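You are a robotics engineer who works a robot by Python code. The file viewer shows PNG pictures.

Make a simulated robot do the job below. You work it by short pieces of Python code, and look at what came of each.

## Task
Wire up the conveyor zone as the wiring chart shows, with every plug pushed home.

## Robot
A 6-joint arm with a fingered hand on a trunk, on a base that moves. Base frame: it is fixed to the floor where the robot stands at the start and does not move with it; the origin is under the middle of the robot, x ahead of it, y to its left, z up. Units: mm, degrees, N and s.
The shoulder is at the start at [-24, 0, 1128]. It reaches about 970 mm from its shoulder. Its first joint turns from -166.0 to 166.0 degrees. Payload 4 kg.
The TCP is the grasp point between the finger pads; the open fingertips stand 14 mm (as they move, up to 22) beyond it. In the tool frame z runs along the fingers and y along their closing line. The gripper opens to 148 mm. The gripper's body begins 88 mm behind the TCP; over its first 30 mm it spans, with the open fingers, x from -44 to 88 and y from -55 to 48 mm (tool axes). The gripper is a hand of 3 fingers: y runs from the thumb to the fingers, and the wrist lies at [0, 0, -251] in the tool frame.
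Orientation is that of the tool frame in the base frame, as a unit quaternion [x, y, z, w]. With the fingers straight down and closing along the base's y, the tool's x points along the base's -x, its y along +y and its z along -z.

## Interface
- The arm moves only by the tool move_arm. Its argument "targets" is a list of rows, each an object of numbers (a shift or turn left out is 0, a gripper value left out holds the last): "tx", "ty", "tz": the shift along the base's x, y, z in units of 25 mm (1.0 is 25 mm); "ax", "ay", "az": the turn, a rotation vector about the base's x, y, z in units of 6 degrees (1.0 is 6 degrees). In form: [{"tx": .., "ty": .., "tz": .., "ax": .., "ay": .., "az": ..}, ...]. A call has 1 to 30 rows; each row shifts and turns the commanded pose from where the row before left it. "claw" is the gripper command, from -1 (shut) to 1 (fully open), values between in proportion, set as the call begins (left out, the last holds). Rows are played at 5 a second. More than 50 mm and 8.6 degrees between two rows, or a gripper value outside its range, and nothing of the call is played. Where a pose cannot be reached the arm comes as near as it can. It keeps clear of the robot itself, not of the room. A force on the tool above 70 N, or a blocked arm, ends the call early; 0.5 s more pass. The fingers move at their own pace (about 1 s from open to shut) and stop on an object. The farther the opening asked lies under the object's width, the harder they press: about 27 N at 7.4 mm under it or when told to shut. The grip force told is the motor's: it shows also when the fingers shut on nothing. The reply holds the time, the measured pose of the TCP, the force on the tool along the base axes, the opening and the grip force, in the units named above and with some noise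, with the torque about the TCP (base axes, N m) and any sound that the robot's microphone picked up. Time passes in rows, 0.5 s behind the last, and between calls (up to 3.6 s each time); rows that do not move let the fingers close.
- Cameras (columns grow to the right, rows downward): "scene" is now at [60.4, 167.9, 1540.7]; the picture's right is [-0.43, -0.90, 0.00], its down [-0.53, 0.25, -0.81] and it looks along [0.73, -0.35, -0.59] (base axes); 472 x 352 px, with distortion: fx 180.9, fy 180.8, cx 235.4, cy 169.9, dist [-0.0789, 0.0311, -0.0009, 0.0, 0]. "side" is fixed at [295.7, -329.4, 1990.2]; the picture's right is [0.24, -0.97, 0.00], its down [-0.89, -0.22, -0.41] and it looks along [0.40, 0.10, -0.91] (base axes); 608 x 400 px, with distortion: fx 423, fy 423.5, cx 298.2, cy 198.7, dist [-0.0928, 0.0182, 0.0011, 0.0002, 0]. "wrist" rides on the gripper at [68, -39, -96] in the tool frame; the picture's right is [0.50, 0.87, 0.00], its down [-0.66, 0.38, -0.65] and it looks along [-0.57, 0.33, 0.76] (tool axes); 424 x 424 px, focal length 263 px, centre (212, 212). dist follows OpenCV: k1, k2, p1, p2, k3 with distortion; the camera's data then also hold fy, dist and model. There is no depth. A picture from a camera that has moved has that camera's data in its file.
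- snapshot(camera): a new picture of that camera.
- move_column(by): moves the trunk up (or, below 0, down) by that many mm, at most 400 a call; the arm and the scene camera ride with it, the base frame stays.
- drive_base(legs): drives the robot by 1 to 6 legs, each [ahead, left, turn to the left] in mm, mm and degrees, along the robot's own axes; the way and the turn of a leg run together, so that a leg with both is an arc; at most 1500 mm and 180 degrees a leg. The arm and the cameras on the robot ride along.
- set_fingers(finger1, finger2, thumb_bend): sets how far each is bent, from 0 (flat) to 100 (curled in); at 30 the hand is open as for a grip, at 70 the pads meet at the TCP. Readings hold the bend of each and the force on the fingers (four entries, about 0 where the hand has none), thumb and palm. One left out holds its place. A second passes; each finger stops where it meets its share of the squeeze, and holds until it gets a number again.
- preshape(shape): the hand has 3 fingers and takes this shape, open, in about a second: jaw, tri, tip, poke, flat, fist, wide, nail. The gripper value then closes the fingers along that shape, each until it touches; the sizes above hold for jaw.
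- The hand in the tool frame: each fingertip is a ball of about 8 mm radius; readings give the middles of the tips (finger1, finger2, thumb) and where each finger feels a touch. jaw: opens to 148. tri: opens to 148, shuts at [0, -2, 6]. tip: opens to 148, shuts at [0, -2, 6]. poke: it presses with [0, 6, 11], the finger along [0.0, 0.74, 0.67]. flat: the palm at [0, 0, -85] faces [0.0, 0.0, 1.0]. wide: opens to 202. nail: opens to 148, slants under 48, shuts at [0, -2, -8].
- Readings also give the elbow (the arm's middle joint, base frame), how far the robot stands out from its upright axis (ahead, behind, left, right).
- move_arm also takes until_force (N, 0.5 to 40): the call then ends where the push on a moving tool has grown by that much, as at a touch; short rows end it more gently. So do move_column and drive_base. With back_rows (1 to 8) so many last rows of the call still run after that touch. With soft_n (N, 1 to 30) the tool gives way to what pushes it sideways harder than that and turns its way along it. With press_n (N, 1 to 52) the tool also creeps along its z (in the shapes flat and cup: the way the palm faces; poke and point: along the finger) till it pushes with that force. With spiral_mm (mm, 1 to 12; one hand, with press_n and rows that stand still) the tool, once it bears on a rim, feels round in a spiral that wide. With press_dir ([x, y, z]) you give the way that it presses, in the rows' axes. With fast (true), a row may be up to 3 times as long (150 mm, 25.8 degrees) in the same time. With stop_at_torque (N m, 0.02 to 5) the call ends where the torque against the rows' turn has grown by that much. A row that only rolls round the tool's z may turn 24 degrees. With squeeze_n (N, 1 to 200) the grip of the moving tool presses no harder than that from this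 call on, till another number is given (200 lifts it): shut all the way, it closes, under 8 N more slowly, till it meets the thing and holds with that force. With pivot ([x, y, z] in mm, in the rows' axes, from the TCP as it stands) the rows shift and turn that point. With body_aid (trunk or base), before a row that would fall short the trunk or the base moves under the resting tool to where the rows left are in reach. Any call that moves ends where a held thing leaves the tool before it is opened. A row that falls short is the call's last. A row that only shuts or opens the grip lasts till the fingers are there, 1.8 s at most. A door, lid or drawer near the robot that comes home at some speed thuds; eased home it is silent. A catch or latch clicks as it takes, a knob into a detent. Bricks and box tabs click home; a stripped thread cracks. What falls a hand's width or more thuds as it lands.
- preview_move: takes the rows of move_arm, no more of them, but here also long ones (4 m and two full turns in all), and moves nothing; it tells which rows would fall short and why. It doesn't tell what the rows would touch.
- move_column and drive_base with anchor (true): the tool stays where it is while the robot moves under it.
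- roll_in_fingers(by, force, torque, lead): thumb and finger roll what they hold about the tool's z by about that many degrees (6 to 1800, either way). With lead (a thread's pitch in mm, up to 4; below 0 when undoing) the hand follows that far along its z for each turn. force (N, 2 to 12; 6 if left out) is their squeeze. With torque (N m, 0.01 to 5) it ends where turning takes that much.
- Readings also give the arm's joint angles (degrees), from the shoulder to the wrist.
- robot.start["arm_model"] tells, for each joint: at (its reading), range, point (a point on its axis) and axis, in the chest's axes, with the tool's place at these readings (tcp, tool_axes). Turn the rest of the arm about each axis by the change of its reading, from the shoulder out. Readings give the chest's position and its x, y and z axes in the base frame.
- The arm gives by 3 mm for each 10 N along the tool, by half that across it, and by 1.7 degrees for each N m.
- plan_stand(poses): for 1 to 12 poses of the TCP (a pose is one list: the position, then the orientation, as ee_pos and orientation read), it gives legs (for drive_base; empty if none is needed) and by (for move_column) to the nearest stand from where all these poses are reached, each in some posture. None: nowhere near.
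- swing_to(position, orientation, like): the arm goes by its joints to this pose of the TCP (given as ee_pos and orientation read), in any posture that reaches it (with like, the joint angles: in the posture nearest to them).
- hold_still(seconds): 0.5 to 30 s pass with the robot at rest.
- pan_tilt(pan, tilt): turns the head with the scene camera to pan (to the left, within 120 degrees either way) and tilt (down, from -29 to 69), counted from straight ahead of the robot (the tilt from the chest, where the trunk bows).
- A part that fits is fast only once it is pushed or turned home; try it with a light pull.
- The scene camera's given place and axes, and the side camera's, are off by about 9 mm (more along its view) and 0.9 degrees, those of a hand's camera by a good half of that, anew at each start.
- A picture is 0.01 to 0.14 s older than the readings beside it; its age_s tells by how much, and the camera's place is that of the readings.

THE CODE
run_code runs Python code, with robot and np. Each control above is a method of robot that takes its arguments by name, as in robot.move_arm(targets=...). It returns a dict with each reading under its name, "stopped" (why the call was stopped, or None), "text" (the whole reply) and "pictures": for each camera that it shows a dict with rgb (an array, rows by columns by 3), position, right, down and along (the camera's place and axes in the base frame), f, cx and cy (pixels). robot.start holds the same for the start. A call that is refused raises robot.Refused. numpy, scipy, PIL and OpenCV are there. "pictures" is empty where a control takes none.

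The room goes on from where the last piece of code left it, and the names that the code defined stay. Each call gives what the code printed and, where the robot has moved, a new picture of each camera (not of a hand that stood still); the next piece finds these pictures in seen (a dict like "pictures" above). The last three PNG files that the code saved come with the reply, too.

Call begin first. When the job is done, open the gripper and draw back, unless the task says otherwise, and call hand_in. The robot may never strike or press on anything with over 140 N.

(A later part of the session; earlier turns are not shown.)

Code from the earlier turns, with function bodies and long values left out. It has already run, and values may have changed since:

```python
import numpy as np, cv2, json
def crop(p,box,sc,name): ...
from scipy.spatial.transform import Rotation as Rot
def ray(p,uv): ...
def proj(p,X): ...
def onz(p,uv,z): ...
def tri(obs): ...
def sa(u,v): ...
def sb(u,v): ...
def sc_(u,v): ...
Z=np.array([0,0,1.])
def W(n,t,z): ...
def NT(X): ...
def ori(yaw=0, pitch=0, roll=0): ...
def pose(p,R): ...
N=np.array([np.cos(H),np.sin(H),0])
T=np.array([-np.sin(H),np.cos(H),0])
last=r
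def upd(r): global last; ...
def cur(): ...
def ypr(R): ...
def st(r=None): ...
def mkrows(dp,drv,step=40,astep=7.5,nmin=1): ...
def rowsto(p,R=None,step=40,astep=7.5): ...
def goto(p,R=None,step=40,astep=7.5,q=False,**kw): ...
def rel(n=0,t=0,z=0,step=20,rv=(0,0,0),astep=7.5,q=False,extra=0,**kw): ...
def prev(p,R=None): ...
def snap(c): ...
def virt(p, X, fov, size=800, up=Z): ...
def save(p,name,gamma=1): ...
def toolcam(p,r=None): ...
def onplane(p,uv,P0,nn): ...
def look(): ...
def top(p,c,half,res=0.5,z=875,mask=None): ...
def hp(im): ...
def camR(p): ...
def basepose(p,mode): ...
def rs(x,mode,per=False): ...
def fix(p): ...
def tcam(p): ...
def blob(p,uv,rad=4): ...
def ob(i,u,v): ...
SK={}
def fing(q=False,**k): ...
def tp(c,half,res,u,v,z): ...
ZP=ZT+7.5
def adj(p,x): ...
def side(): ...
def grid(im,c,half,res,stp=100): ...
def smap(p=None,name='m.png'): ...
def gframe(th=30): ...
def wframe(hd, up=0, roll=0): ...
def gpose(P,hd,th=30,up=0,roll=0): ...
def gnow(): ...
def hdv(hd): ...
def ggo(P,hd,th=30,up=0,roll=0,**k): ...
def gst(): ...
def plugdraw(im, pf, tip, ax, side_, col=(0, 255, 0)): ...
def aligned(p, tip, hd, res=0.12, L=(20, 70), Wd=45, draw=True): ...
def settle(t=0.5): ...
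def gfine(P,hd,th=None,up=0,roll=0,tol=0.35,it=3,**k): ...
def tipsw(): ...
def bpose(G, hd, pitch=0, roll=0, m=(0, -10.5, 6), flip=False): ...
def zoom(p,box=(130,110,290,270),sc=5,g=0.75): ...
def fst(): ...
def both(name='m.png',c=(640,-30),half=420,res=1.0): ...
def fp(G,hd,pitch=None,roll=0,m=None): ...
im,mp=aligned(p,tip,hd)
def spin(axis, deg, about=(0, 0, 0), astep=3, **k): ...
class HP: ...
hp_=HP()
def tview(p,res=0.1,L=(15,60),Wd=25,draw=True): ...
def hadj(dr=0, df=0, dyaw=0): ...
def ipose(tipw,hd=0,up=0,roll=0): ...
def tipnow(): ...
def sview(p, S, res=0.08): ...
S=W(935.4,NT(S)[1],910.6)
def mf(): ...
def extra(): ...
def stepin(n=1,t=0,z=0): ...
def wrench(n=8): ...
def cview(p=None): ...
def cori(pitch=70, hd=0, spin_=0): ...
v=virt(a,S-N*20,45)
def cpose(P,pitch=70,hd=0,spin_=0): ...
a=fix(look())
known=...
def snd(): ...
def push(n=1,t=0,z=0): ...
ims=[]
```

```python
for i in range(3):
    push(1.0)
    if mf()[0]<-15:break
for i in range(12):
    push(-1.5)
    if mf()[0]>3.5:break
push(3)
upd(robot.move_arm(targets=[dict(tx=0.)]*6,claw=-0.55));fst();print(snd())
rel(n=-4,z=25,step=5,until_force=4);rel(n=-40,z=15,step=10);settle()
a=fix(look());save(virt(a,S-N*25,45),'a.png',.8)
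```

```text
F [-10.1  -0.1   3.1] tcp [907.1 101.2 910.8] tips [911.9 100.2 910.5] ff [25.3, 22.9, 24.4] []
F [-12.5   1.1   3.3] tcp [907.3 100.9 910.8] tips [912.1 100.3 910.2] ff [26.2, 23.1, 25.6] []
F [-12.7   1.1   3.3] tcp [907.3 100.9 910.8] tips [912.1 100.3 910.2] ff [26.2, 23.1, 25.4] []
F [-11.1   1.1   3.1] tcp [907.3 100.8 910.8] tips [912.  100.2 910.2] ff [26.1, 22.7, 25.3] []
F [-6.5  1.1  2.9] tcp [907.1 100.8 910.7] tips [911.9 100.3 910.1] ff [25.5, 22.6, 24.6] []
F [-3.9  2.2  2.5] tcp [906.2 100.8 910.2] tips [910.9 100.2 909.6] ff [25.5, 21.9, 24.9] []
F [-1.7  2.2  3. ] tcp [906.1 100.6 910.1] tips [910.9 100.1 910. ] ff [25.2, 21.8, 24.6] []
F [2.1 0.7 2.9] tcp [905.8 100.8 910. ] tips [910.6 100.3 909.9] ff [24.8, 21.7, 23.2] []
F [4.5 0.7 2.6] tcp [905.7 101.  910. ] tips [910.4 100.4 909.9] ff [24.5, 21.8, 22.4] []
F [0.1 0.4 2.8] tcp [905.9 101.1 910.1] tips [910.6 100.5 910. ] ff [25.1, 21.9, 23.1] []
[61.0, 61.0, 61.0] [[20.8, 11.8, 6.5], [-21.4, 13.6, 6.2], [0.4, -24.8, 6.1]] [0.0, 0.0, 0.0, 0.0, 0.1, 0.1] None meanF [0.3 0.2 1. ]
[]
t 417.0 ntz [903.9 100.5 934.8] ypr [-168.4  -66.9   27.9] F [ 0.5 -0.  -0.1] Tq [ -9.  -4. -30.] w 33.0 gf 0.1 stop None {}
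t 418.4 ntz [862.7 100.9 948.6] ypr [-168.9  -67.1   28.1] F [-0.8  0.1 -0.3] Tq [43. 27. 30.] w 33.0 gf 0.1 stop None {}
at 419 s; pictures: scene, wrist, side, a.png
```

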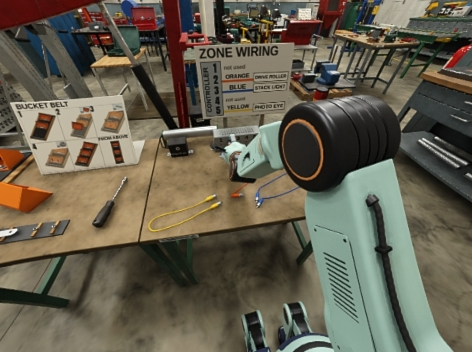

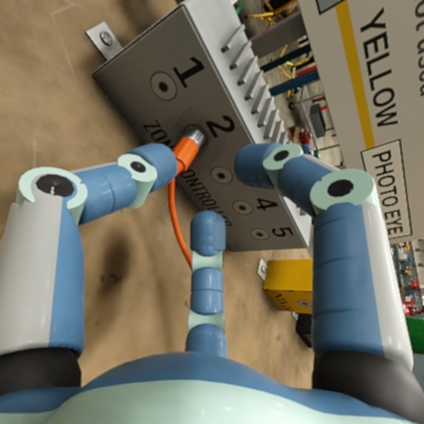

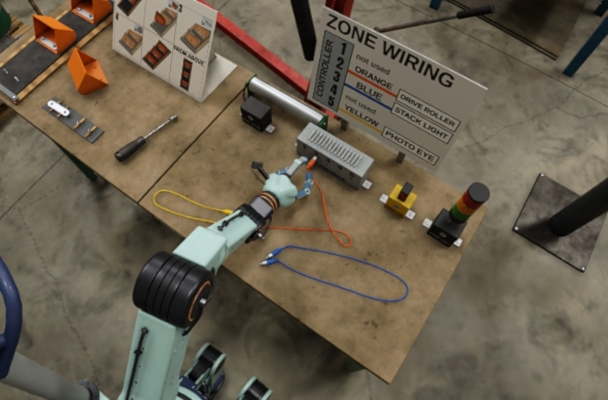

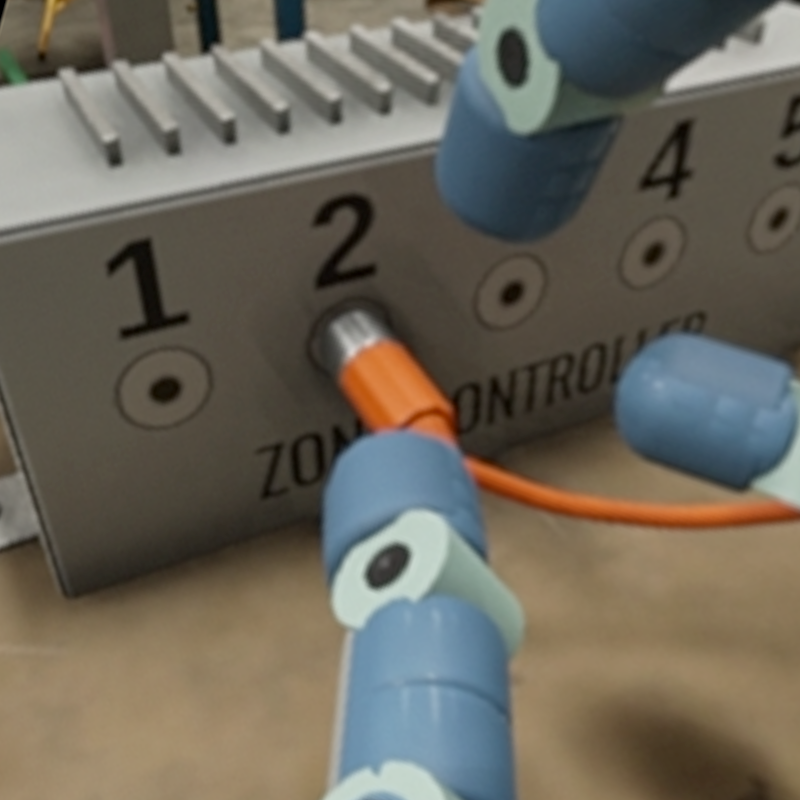

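```python
def to_down():
    goto(W(800,6,1000),cori(70),step=25,q=True);settle()
    r=robot.preview_move(targets=rowsto(W(800,8,1000),cori(25),100,4))['text']
    if not r.startswith('every'):print(r);return
    goto(W(800,8,1000),cori(25),astep=4,q=True);settle();print(last['joint angles'])
to_down()
goto(W(870,75,985),ori(0,10)*Rot.from_euler('z',180,degrees=True),step=25);settle()
a=fix(look());print(NT(a['position']));save(aligned(a,S+N*10,0)[0],'a.png')
goto(W(700,110,960),ori(-180,0),step=25,claw=1);settle()
a=fix(look());save(grid(top(a,(690,110),130,0.3,z=ZP),(690,110),130,.3,20),'b.png');both()
```

```text
[-0.4, 18.3, 0.0, 85.3, -0.9, 40.4, 61.6]
t 426.1 ntz [866.7  74.8 984.7] ypr [-179.9   -9.9    0.1] F [ 0.5  0.1 -0.2] Tq [  6.  13. -20.] w 33.1 gf 0.2 stop None {}
[ 919.3  111.3 1098.8]
t 428.9 ntz [703.3 109.7 961.2] ypr [179.8   0.   -0.1] F [-0.4 -0.5 -0.4] Tq [ 13.  -6. -40.] w 147.5 gf 0.2 stop None {}
at 430 s; pictures: scene, wrist, side, a.png, b.png, m.png
```

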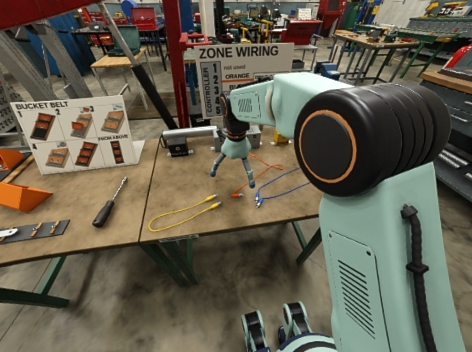

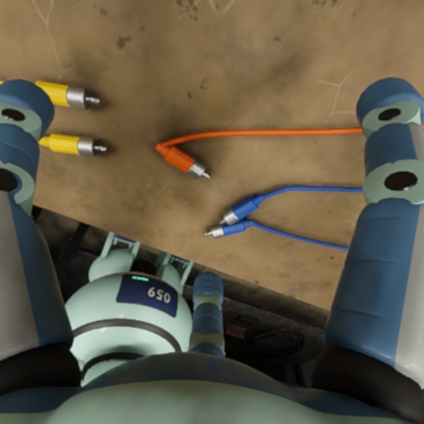

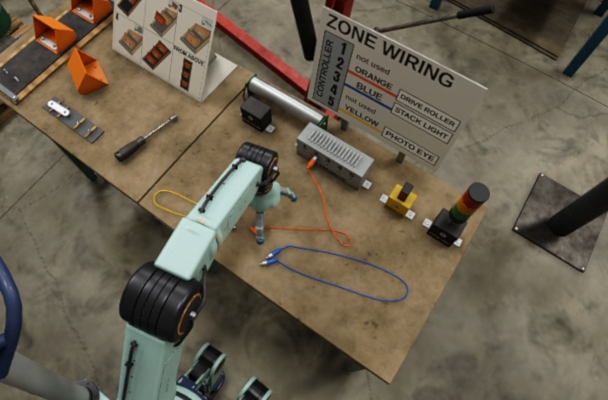

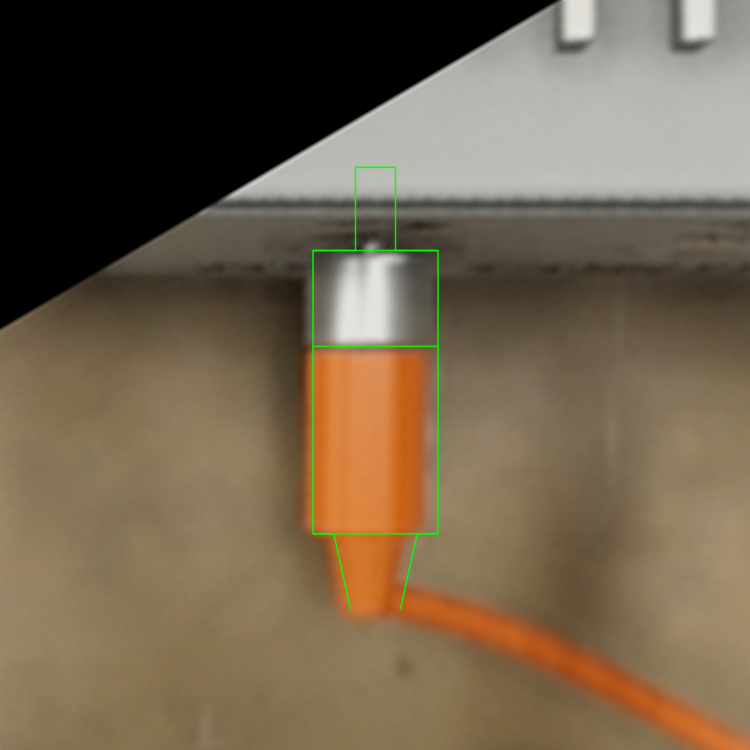

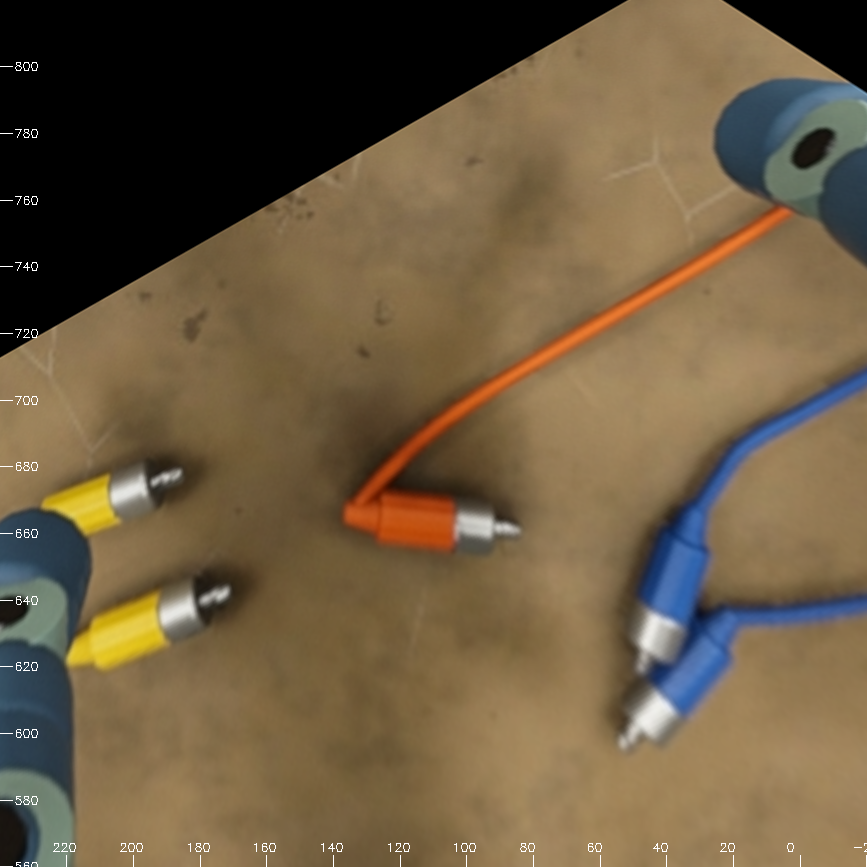

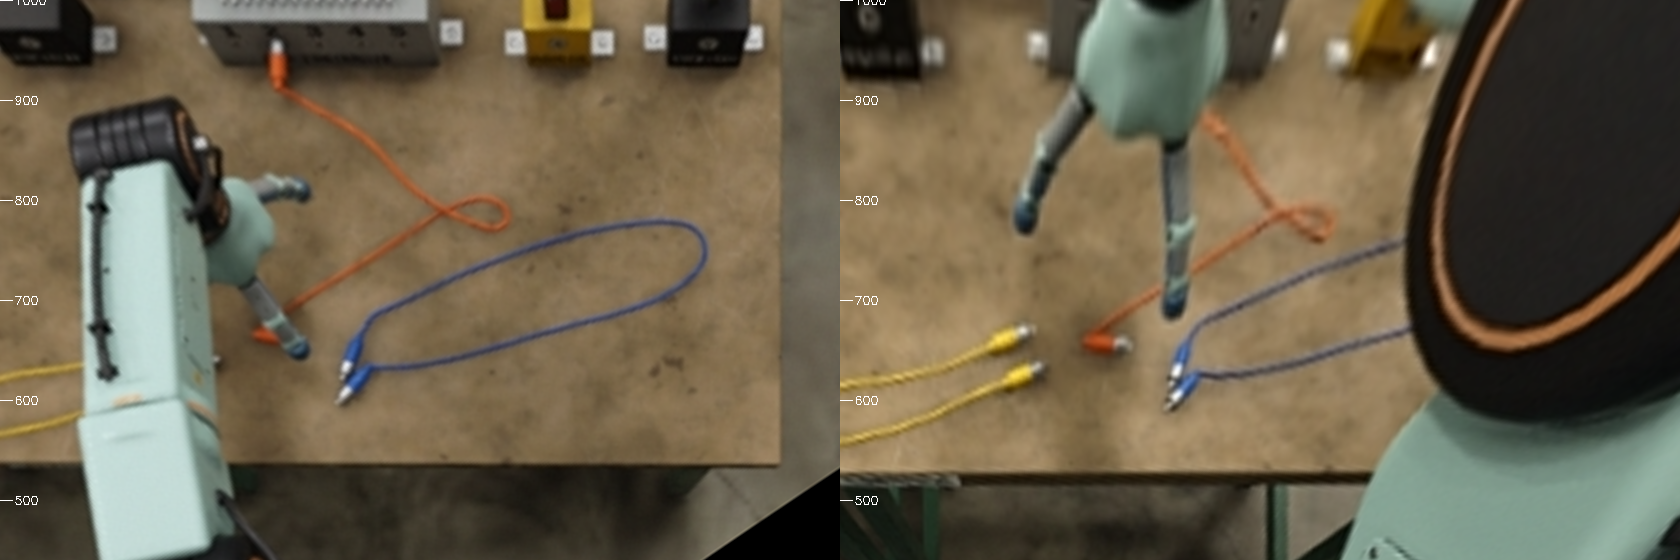

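```python
PIT=27;ROLL=5;MG=(0,-11.5,6.5)
def pk(G,hd):
    R=Rot.from_rotvec(hdv(hd)*ROLL,degrees=True)*ori(hd,PIT)*Rot.from_euler('z',180,degrees=True)
    return G-R.apply(MG),R
def path_rows(poses,step=100,astep=20):
    p0,R0=cur();rows=[]
    for p,R in poses:
        rows+=mkrows(p-p0,(R*R0.inv()).as_rotvec(degrees=True),step,astep);p0,R0=p,R
    return rows
def pprev(poses,step=100,astep=20):
    rows=path_rows(poses,step,astep);print(len(rows),robot.preview_move(targets=rows)['text'].split('\n')[0])
tip=W(661,83.5,ZP);hd=-95.5;G=tip-hdv(hd)*33
pprev([(W(700,110,960),ori(-90,0)),(W(700,110,960),ori(10,0)),pk(G+Z*70,hd),pk(G,hd)])
```

```text
16 every row is in reach
at 430 s; pictures: scene, wrist, side
```

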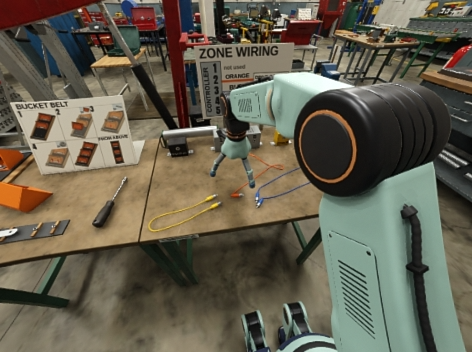

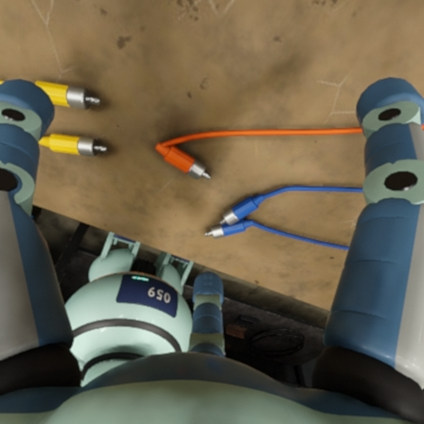

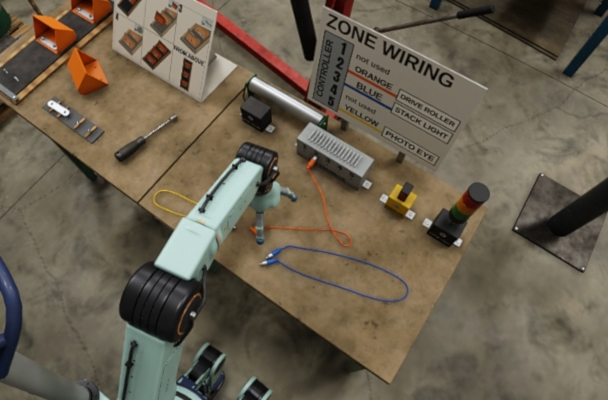

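```python
upd(robot.preshape(shape='jaw'))
upd(robot.move_arm(targets=[dict(tx=0.)]*4,claw=-0.5,squeeze_n=12))
goto(W(700,110,960),ori(-90,0),q=True);goto(W(700,110,960),ori(10,0),q=True)
goto(*pk(G+Z*70,hd))
def preset():
    fing(finger1=71,finger2=71,thumb_bend=60,q=True);fing(finger1=71,finger2=71,thumb_bend=60)
def hover(h=22):
    global mp
    settle();goto(*pk(tip-hdv(hd)*33+Z*h,hd),step=12,q=True);settle()
    p=fix(look());im,mp=aligned(p,tip,hd);save(im,'a.png');print(tipsw(),last['joint angles'],last['stopped'])
preset();hover()
```

```text
t 442.4 ntz [653.  120.1 944. ] ypr [ 84.3 -26.9  -5. ] F [0.6 0.4 0.3] Tq [22. -2. 10.] w 36.3 gf 0.1 stop None {}
{'finger1': 71, 'finger2': 71, 'thumb_bend': 60} [70.0, 70.0, 60.0] [[6.5, 2.9, 6.0], [-6.7, 2.7, 5.3], [-0.6, -26.1, 5.5]] d 29.9 [0.1, 0.0, 0.0, 0.0, 0.1, 0.0] 0.1
[[649.2 111.3 892.6]
 [651.  123.2 887.3]
 [678.8 114.9 892.4]] [-26.0, 27.1, 0.0, 91.6, -32.7, 66.8, -129.3] None
at 448 s; pictures: scene, wrist, side, a.png
```

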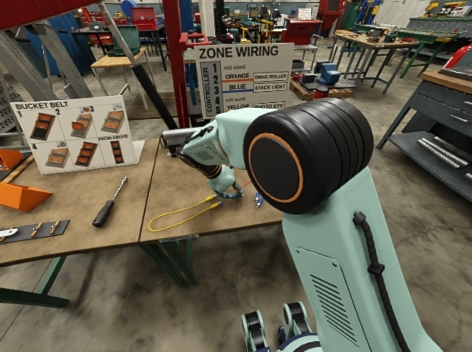

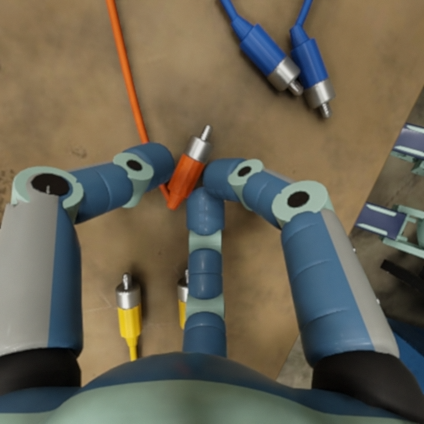

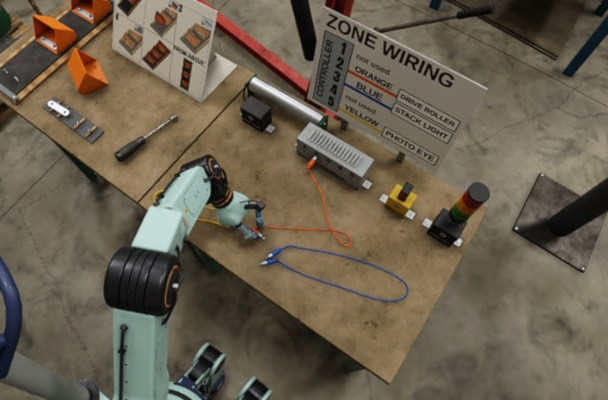

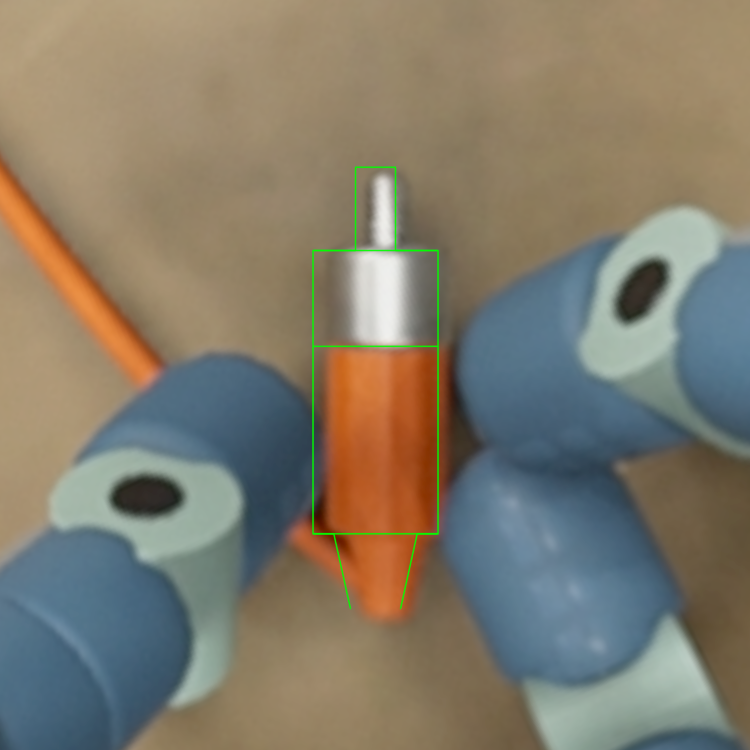

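```python
tip=mp(384,171)
goto(*pk(tip-hdv(hd)*14+Z*18,hd),step=8,q=True)
goto(*pk(tip-hdv(hd)*14+Z*4.5,hd),step=3,until_force=3);settle();fst();p0=fix(look())
goto(*pk(tip-hdv(hd)*32+Z*4,hd),step=2,until_force=3);settle();fst();p1=fix(look());print(tipsw())
im,mp=aligned(p1,tip,hd);save(np.hstack([aligned(p0,tip,hd)[0],im]),'a.png')
```

```text
t 450.7 ntz [651.6 103.2 879.4] ypr [ 84.2 -27.3  -5.3] F [ 1.   0.1 -0.3] Tq [-28. -11.  10.] w 15.6 gf 0.0 stop None {}
[70.0, 70.0, 60.0] [[6.5, 2.9, 6.0], [-6.7, 2.7, 5.3], [-0.6, -26.1, 5.5]] [0.0, 0.0, 0.0, 0.1, 0.1, 0.1] None meanF [-0.1 -0.1 -0.1]
t 454.0 ntz [651.4 120.2 877. ] ypr [ 84.6 -27.3  -5.3] F [-0.2  0.5  1.2] Tq [34. 24.  0.] w 15.6 gf 0.1 stop None {}
[70.0, 70.0, 60.0] [[6.5, 2.9, 6.0], [-6.7, 2.7, 5.3], [-0.6, -26.1, 5.5]] [0.1, 0.1, 0.0, 0.1, 0.0, 0.0] None meanF [0.3 0.3 0.4]
[[648.1 111.9 874.5]
 [649.9 123.9 869.1]
 [677.7 115.7 874.4]]
at 455 s; pictures: scene, wrist, side, a.png
```

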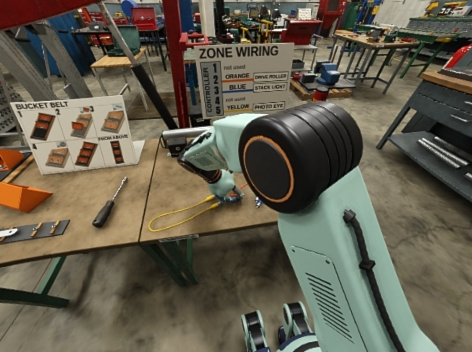

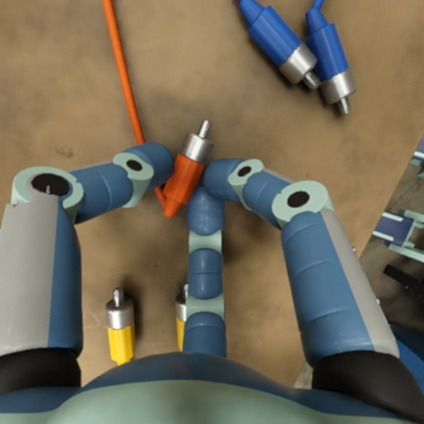

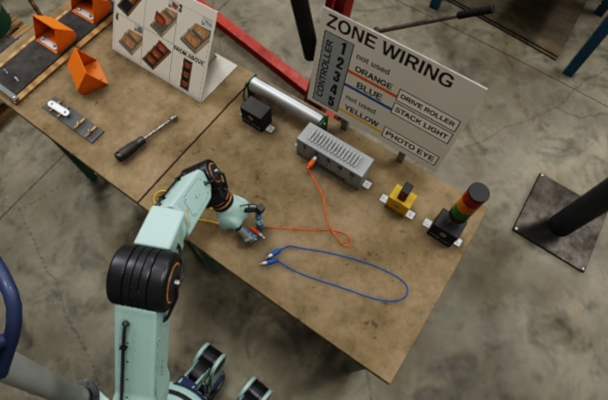

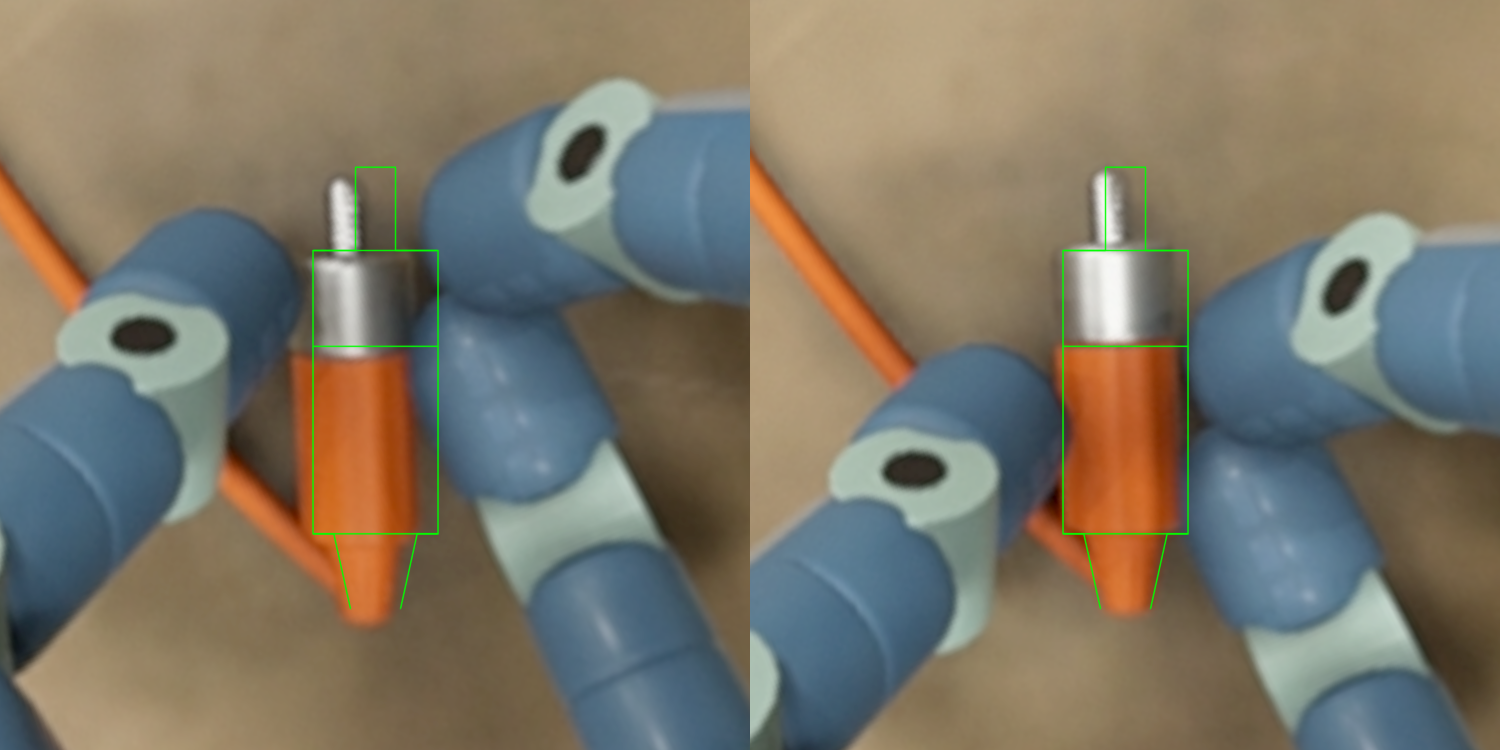

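```python
fing(thumb_bend=62,q=True);fst()
spin(hdv(hd),-3,(0,4,6));settle();fst()
def touchdown(f=1.0,n=8):
    for i in range(n):
        if last.get('mean force',[0,0,0])[2]>f:break
        rel(z=-0.7,q=True);settle(.6)
    fst();print(tipsw())
touchdown(1.2)
for b in(64,66,68):
    fing(thumb_bend=b,q=True);fst()
p1=look();RP=cur()[1];im,mp=aligned(fix(p1),tip,hd);save(im,'a.png');print(tipsw());st()
```

```text
[70.0, 70.0, 63.0] [[8.3, 3.7, 5.7], [-5.7, 4.2, 5.5], [-0.3, -21.6, 6.4]] [0.0, 0.1, 0.1, 0.0, 2.4, 0.0] [None, None, [-0.7, -15.8, 7.8]] meanF [ 0.1 -0.3  0.7]
[70.0, 71.0, 62.0] [[7.6, 3.1, 5.8], [-5.4, 2.6, 5.6], [0.9, -23.3, 5.4]] [0.0, 0.0, 0.0, 0.1, 0.8, 0.0] [None, None, [-1.5, -16.7, 9.1]] meanF [0.3 0.1 0.5]
[70.0, 71.0, 61.0] [[6.6, 4.1, 6.3], [-6.0, 4.1, 5.5], [0.4, -22.9, 5.2]] [0.0, 0.0, 0.0, 0.0, 0.9, 0.0] [None, None, [-1.9, -15.7, 6.5]] meanF [1.1 0.1 1.9]
[[647.2 111.5 873.5]
 [648.5 123.  868.4]
 [674.7 115.  872.6]]
[70.0, 71.0, 62.0] [[7.3, 2.7, 6.0], [-6.3, 2.2, 3.8], [-0.3, -22.6, 5.0]] [0.1, 5.9, 0.0, 0.0, 4.5, 0.1] [None, [-3.8, -3.0, 5.9], [-1.3, -16.6, 6.9]] meanF [-0.4  0.2 -0.1]
[69.0, 70.0, 66.0] [[8.1, 5.7, 6.6], [-7.2, 7.8, 6.8], [0.1, -16.2, 7.0]] [6.5, 10.4, 0.1, 0.0, 11.2, 0.0] [[7.1, 1.7, 12.3], [-5.1, 2.5, 7.9], [0.2, -11.5, 7.4]] meanF [0.6 0.3 2.4]
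[69.0, 70.0, 68.0] [[7.9, 4.9, 5.6], [-6.1, 6.5, 6.1], [-0.1, -20.0, 10.0]] [6.7, 5.5, 0.0, 0.1, 13.6, 0.1] [[6.5, 1.0, 12.6], [-4.6, 1.1, 7.3], [-0.7, -17.1, 12.0]] meanF [-0.1  0.6  5.3]
[[645.  112.4 876.3]
 [644.8 124.7 869.5]
 [670.6 115.2 869.7]]
t 465.5 ntz [650.7 121.5 877.9] ypr [ 84.8 -27.   -2.1] F [0.4 0.9 6. ] Tq [ -8. -89.  30.] w 10.2 gf 13.1 stop None {'touch': [[7.7, 0.9, 13.4], [-5.3, 1.1, 7.5], [-1.0, -15.4, 12.1]]}
at 466 s; pictures: scene, wrist, side, a.png
```

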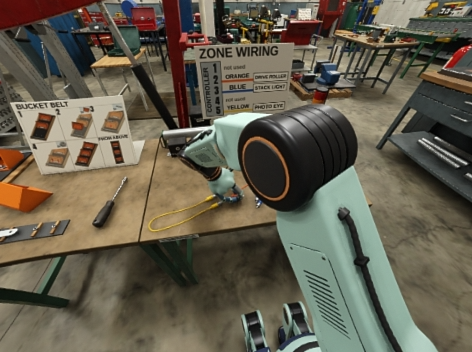

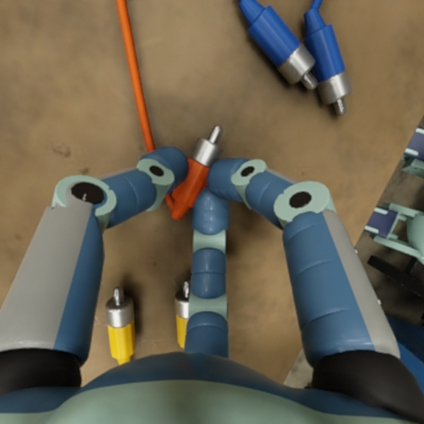

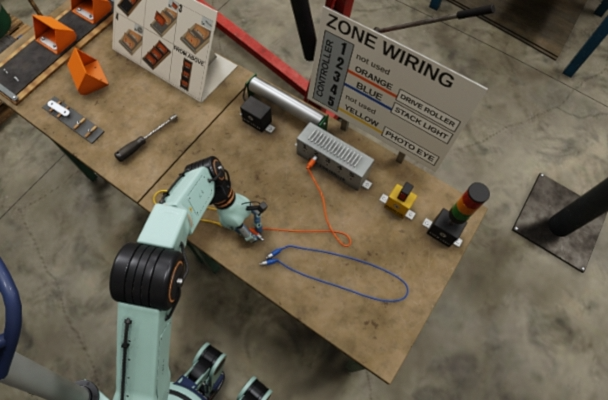

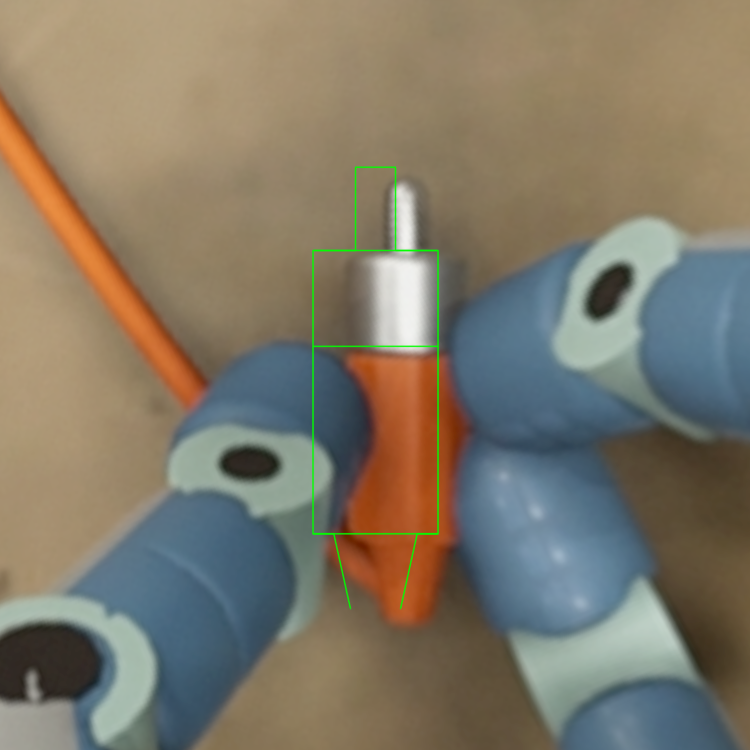

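```python
rel(z=4,step=1,q=True);settle();fst();a=look()
rel(z=4,step=1,q=True);settle(1.5);fst();b=look();print(tipsw())
save(np.hstack([zoom(x,(140,105,260,235),sc=5) for x in(p1,a,b)]),'a.png')
```

```text
[69.0, 70.0, 68.0] [[7.9, 4.9, 5.6], [-6.0, 6.3, 6.6], [-0.1, -20.0, 10.0]] [5.8, 4.5, 0.0, 0.0, 7.7, 0.0] [[7.6, 0.8, 14.0], [-5.5, 0.8, 6.9], [-0.2, -14.1, 11.4]] meanF [-0.2  0.2 -0.3]
[69.0, 70.0, 68.0] [[7.9, 4.9, 5.6], [-6.0, 6.3, 6.6], [-0.1, -20.0, 10.0]] [5.8, 4.6, 0.1, 0.0, 7.9, 0.0] [[6.6, 1.0, 13.7], [-4.4, 1.0, 7.0], [-0.2, -13.4, 11.3]] meanF [-0.   0.1 -0.1]
[[646.2 111.5 882.6]
 [646.2 123.5 875.4]
 [671.7 114.4 875.9]]
at 471 s; pictures: scene, wrist, side, a.png
```

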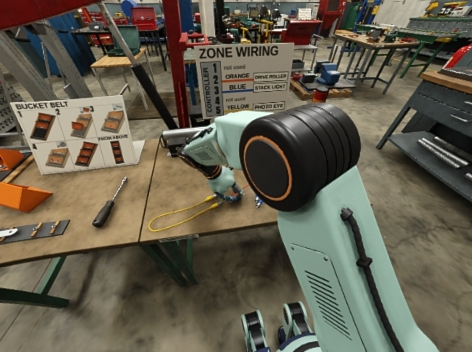

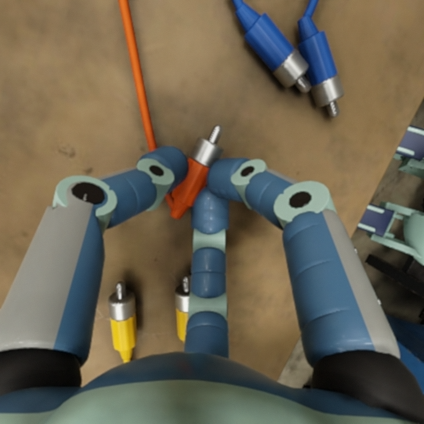

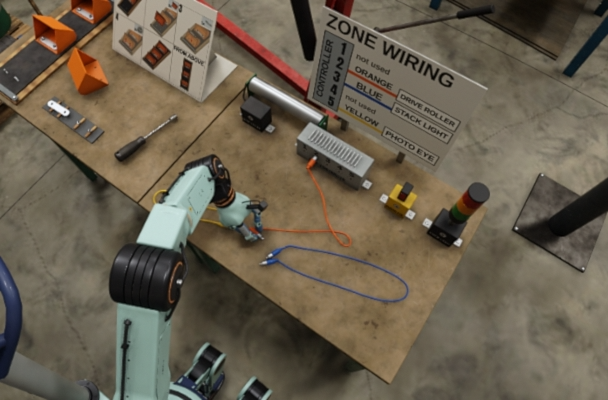

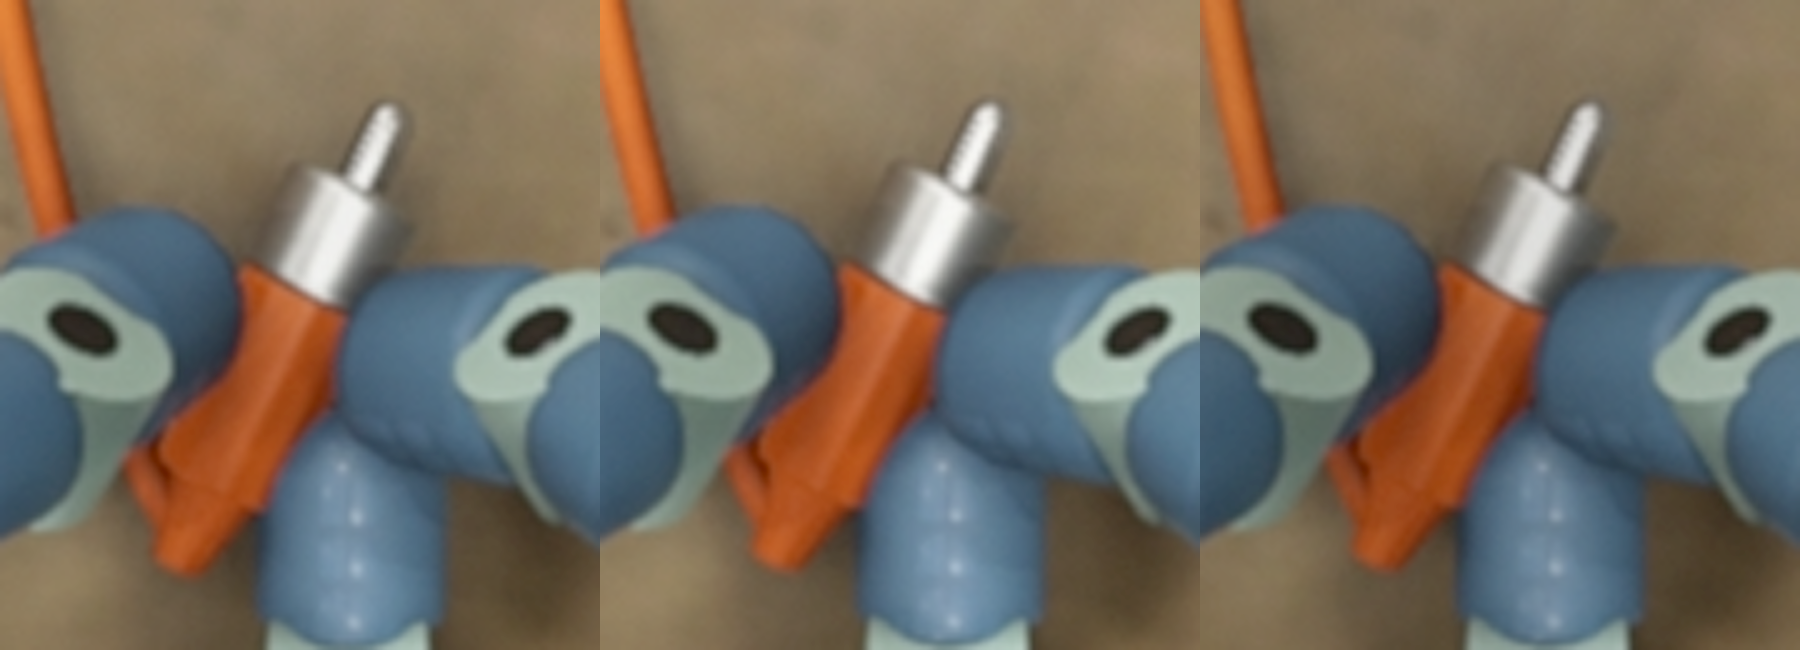

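```python
upd(robot.move_arm(targets=[dict(tx=0.)]*3,squeeze_n=15));fst()
fing(finger1=71,finger2=72,thumb_bend=68,q=True);fst();settle(2);fst();c=look()
def sethand(R,pz,hd_world,tipw):
    # R, pz: tool pose while the plug still lay on the bench
    hp_.up=R.inv().apply(Z);hp_.f=R.inv().apply(hdv(hd_world));hp_.tip=R.inv().apply(tipw-pz)
sethand(RP,p1['ee'],hd,mp(404,178));print(hp_.tip,hp_.tip-hp_.f*36)
save(np.hstack([tview(x) for x in(p1,b,c)]),'a.png')
```

```text
[69.0, 70.0, 68.0] [[7.9, 4.9, 5.6], [-6.0, 6.3, 6.6], [-0.1, -20.0, 10.0]] [5.8, 4.5, 0.1, 0.1, 7.8, 0.0] [[7.3, 0.8, 12.7], [-4.4, 0.8, 6.9], [-0.5, -13.9, 11.4]] meanF [ 0.1 -0.1 -0.1]
[70.0, 69.0, 67.0] [[6.3, 6.8, 4.3], [-7.5, 6.1, 6.2], [0.2, -16.7, 8.3]] [9.4, 9.8, 0.0, 0.0, 15.5, 0.1] [[4.7, 3.1, 12.7], [-6.1, 1.4, 5.8], [-0.9, -11.6, 9.4]] meanF [-0.2  0.1 -0.2]
[70.0, 69.0, 67.0] [[6.3, 6.8, 4.3], [-7.5, 6.1, 6.2], [0.2, -16.7, 8.3]] [9.3, 9.8, 0.0, 0.1, 15.4, 0.0] [[4.6, 3.9, 13.3], [-5.7, 0.2, 6.2], [-0.7, -11.8, 8.7]] meanF [ 0.3 -0.1 -0.2]
[26.9 -8.8 24.3] [-5.2 -9.   7.9]
at 476 s; pictures: scene, wrist, side, a.png
```

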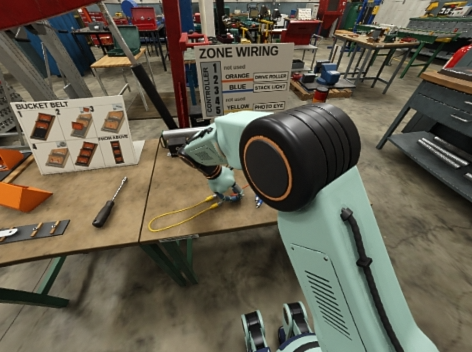

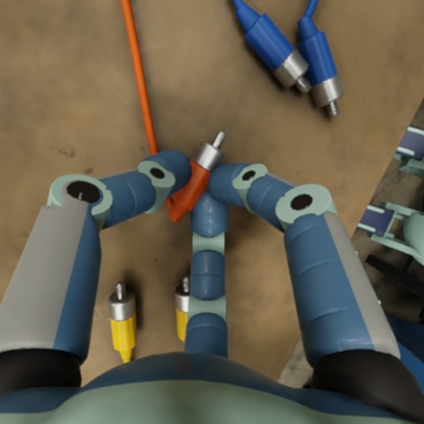

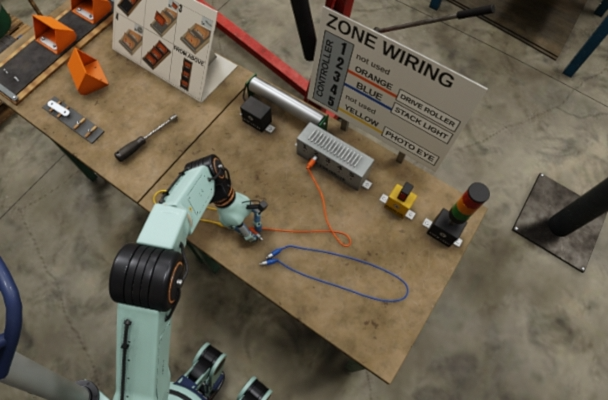

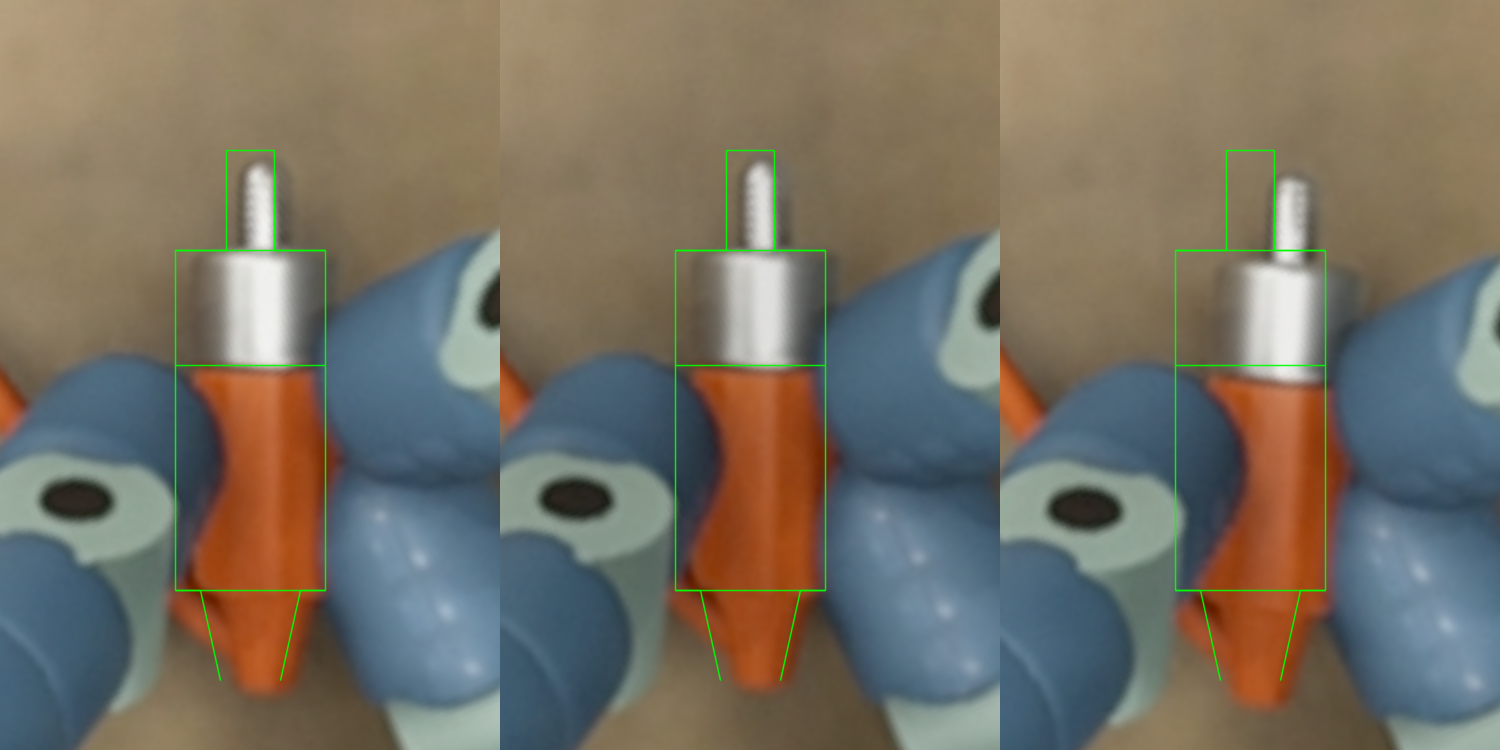

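```python
hadj(4.3,-2.3,3.8);hp_.tip=hp_.tip+hp_.up*0.5
def gp(n,t,z,hd): return ipose(W(n,t,z)+hdv(hd)*35,hd)
rel(z=50,step=8,q=True);settle()
way=[gp(680,125,950,-150),gp(700,150,955,-210),gp(730,220,955,-270),gp(790,300,945,-320),gp(850,340,925,-360)]
pprev(way)
for w in way:
    r=goto(*w,step=15,astep=6)
    if r['stopped']:break
settle();fst();print(last['joint angles'])
d=look();save(np.hstack([tview(x) for x in(c,d)]),'a.png');both()
```

```text
16 every row is in reach
t 480.0 ntz [674.3 129.9 957.7] ypr [ 34.2 -27.   -2. ] F [ 0.2 -0.2 -0.3] Tq [ 37.  15. -20.] w 9.6 gf 17.6 stop None {'touch': [[5.2, 2.8, 12.4], [-5.9, 2.3, 5.8], [-0.9, -12.2, 8.4]]}
t 482.6 ntz [703.6 158.  964.1] ypr [-25.8 -27.1  -2.4] F [ 0.2 -0.   0.5] Tq [-2. 32.  0.] w 9.3 gf 17.2 stop None {'touch': [[4.6, 2.4, 12.3], [-6.0, 1.6, 5.9], [-0.4, -12.8, 8.6]]}
t 485.1 ntz [735.3 222.9 962.4] ypr [-86.1 -26.9  -1.8] F [-0.   0.1  0.2] Tq [13. -6. 40.] w 9.4 gf 17.3 stop None {'touch': [[4.6, 2.8, 12.0], [-6.8, 2.8, 7.7], [-0.6, -12.4, 8.4]]}
t 487.4 ntz [797.4 294.7 955.5] ypr [-135.5  -27.    -2.1] F [-0.5  0.2  0.8] Tq [22. -2. 20.] w 8.8 gf 16.3 stop None {'touch': [[4.2, 2.8, 12.4], [-5.7, 2.4, 6.8], [-1.3, -12.7, 9.3]]}
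t 489.3 ntz [849.7 334.  932.1] ypr [-176.1  -26.9   -2.3] F [ 0.9  0.  -0.8] Tq [ -8. -35.  50.] w 8.8 gf 15.0 stop None {'touch': [[4.3, 2.8, 12.1], [-6.5, 2.1, 6.6], [-0.4, -12.3, 9.7]]}
[70.0, 70.0, 67.0] [[5.7, 5.7, 5.0], [-7.5, 6.1, 6.2], [0.5, -17.1, 7.5]] [9.0, 8.6, 0.0, 0.0, 13.3, 0.1] [[5.5, 2.6, 12.0], [-6.2, 2.0, 7.3], [-0.9, -12.6, 10.6]] meanF [-0.2 -0.1 -0.1]
[-29.2, 45.1, 0.0, 51.1, -18.3, 49.9, 123.5]
at 490 s; pictures: scene, wrist, side, a.png, m.png
```

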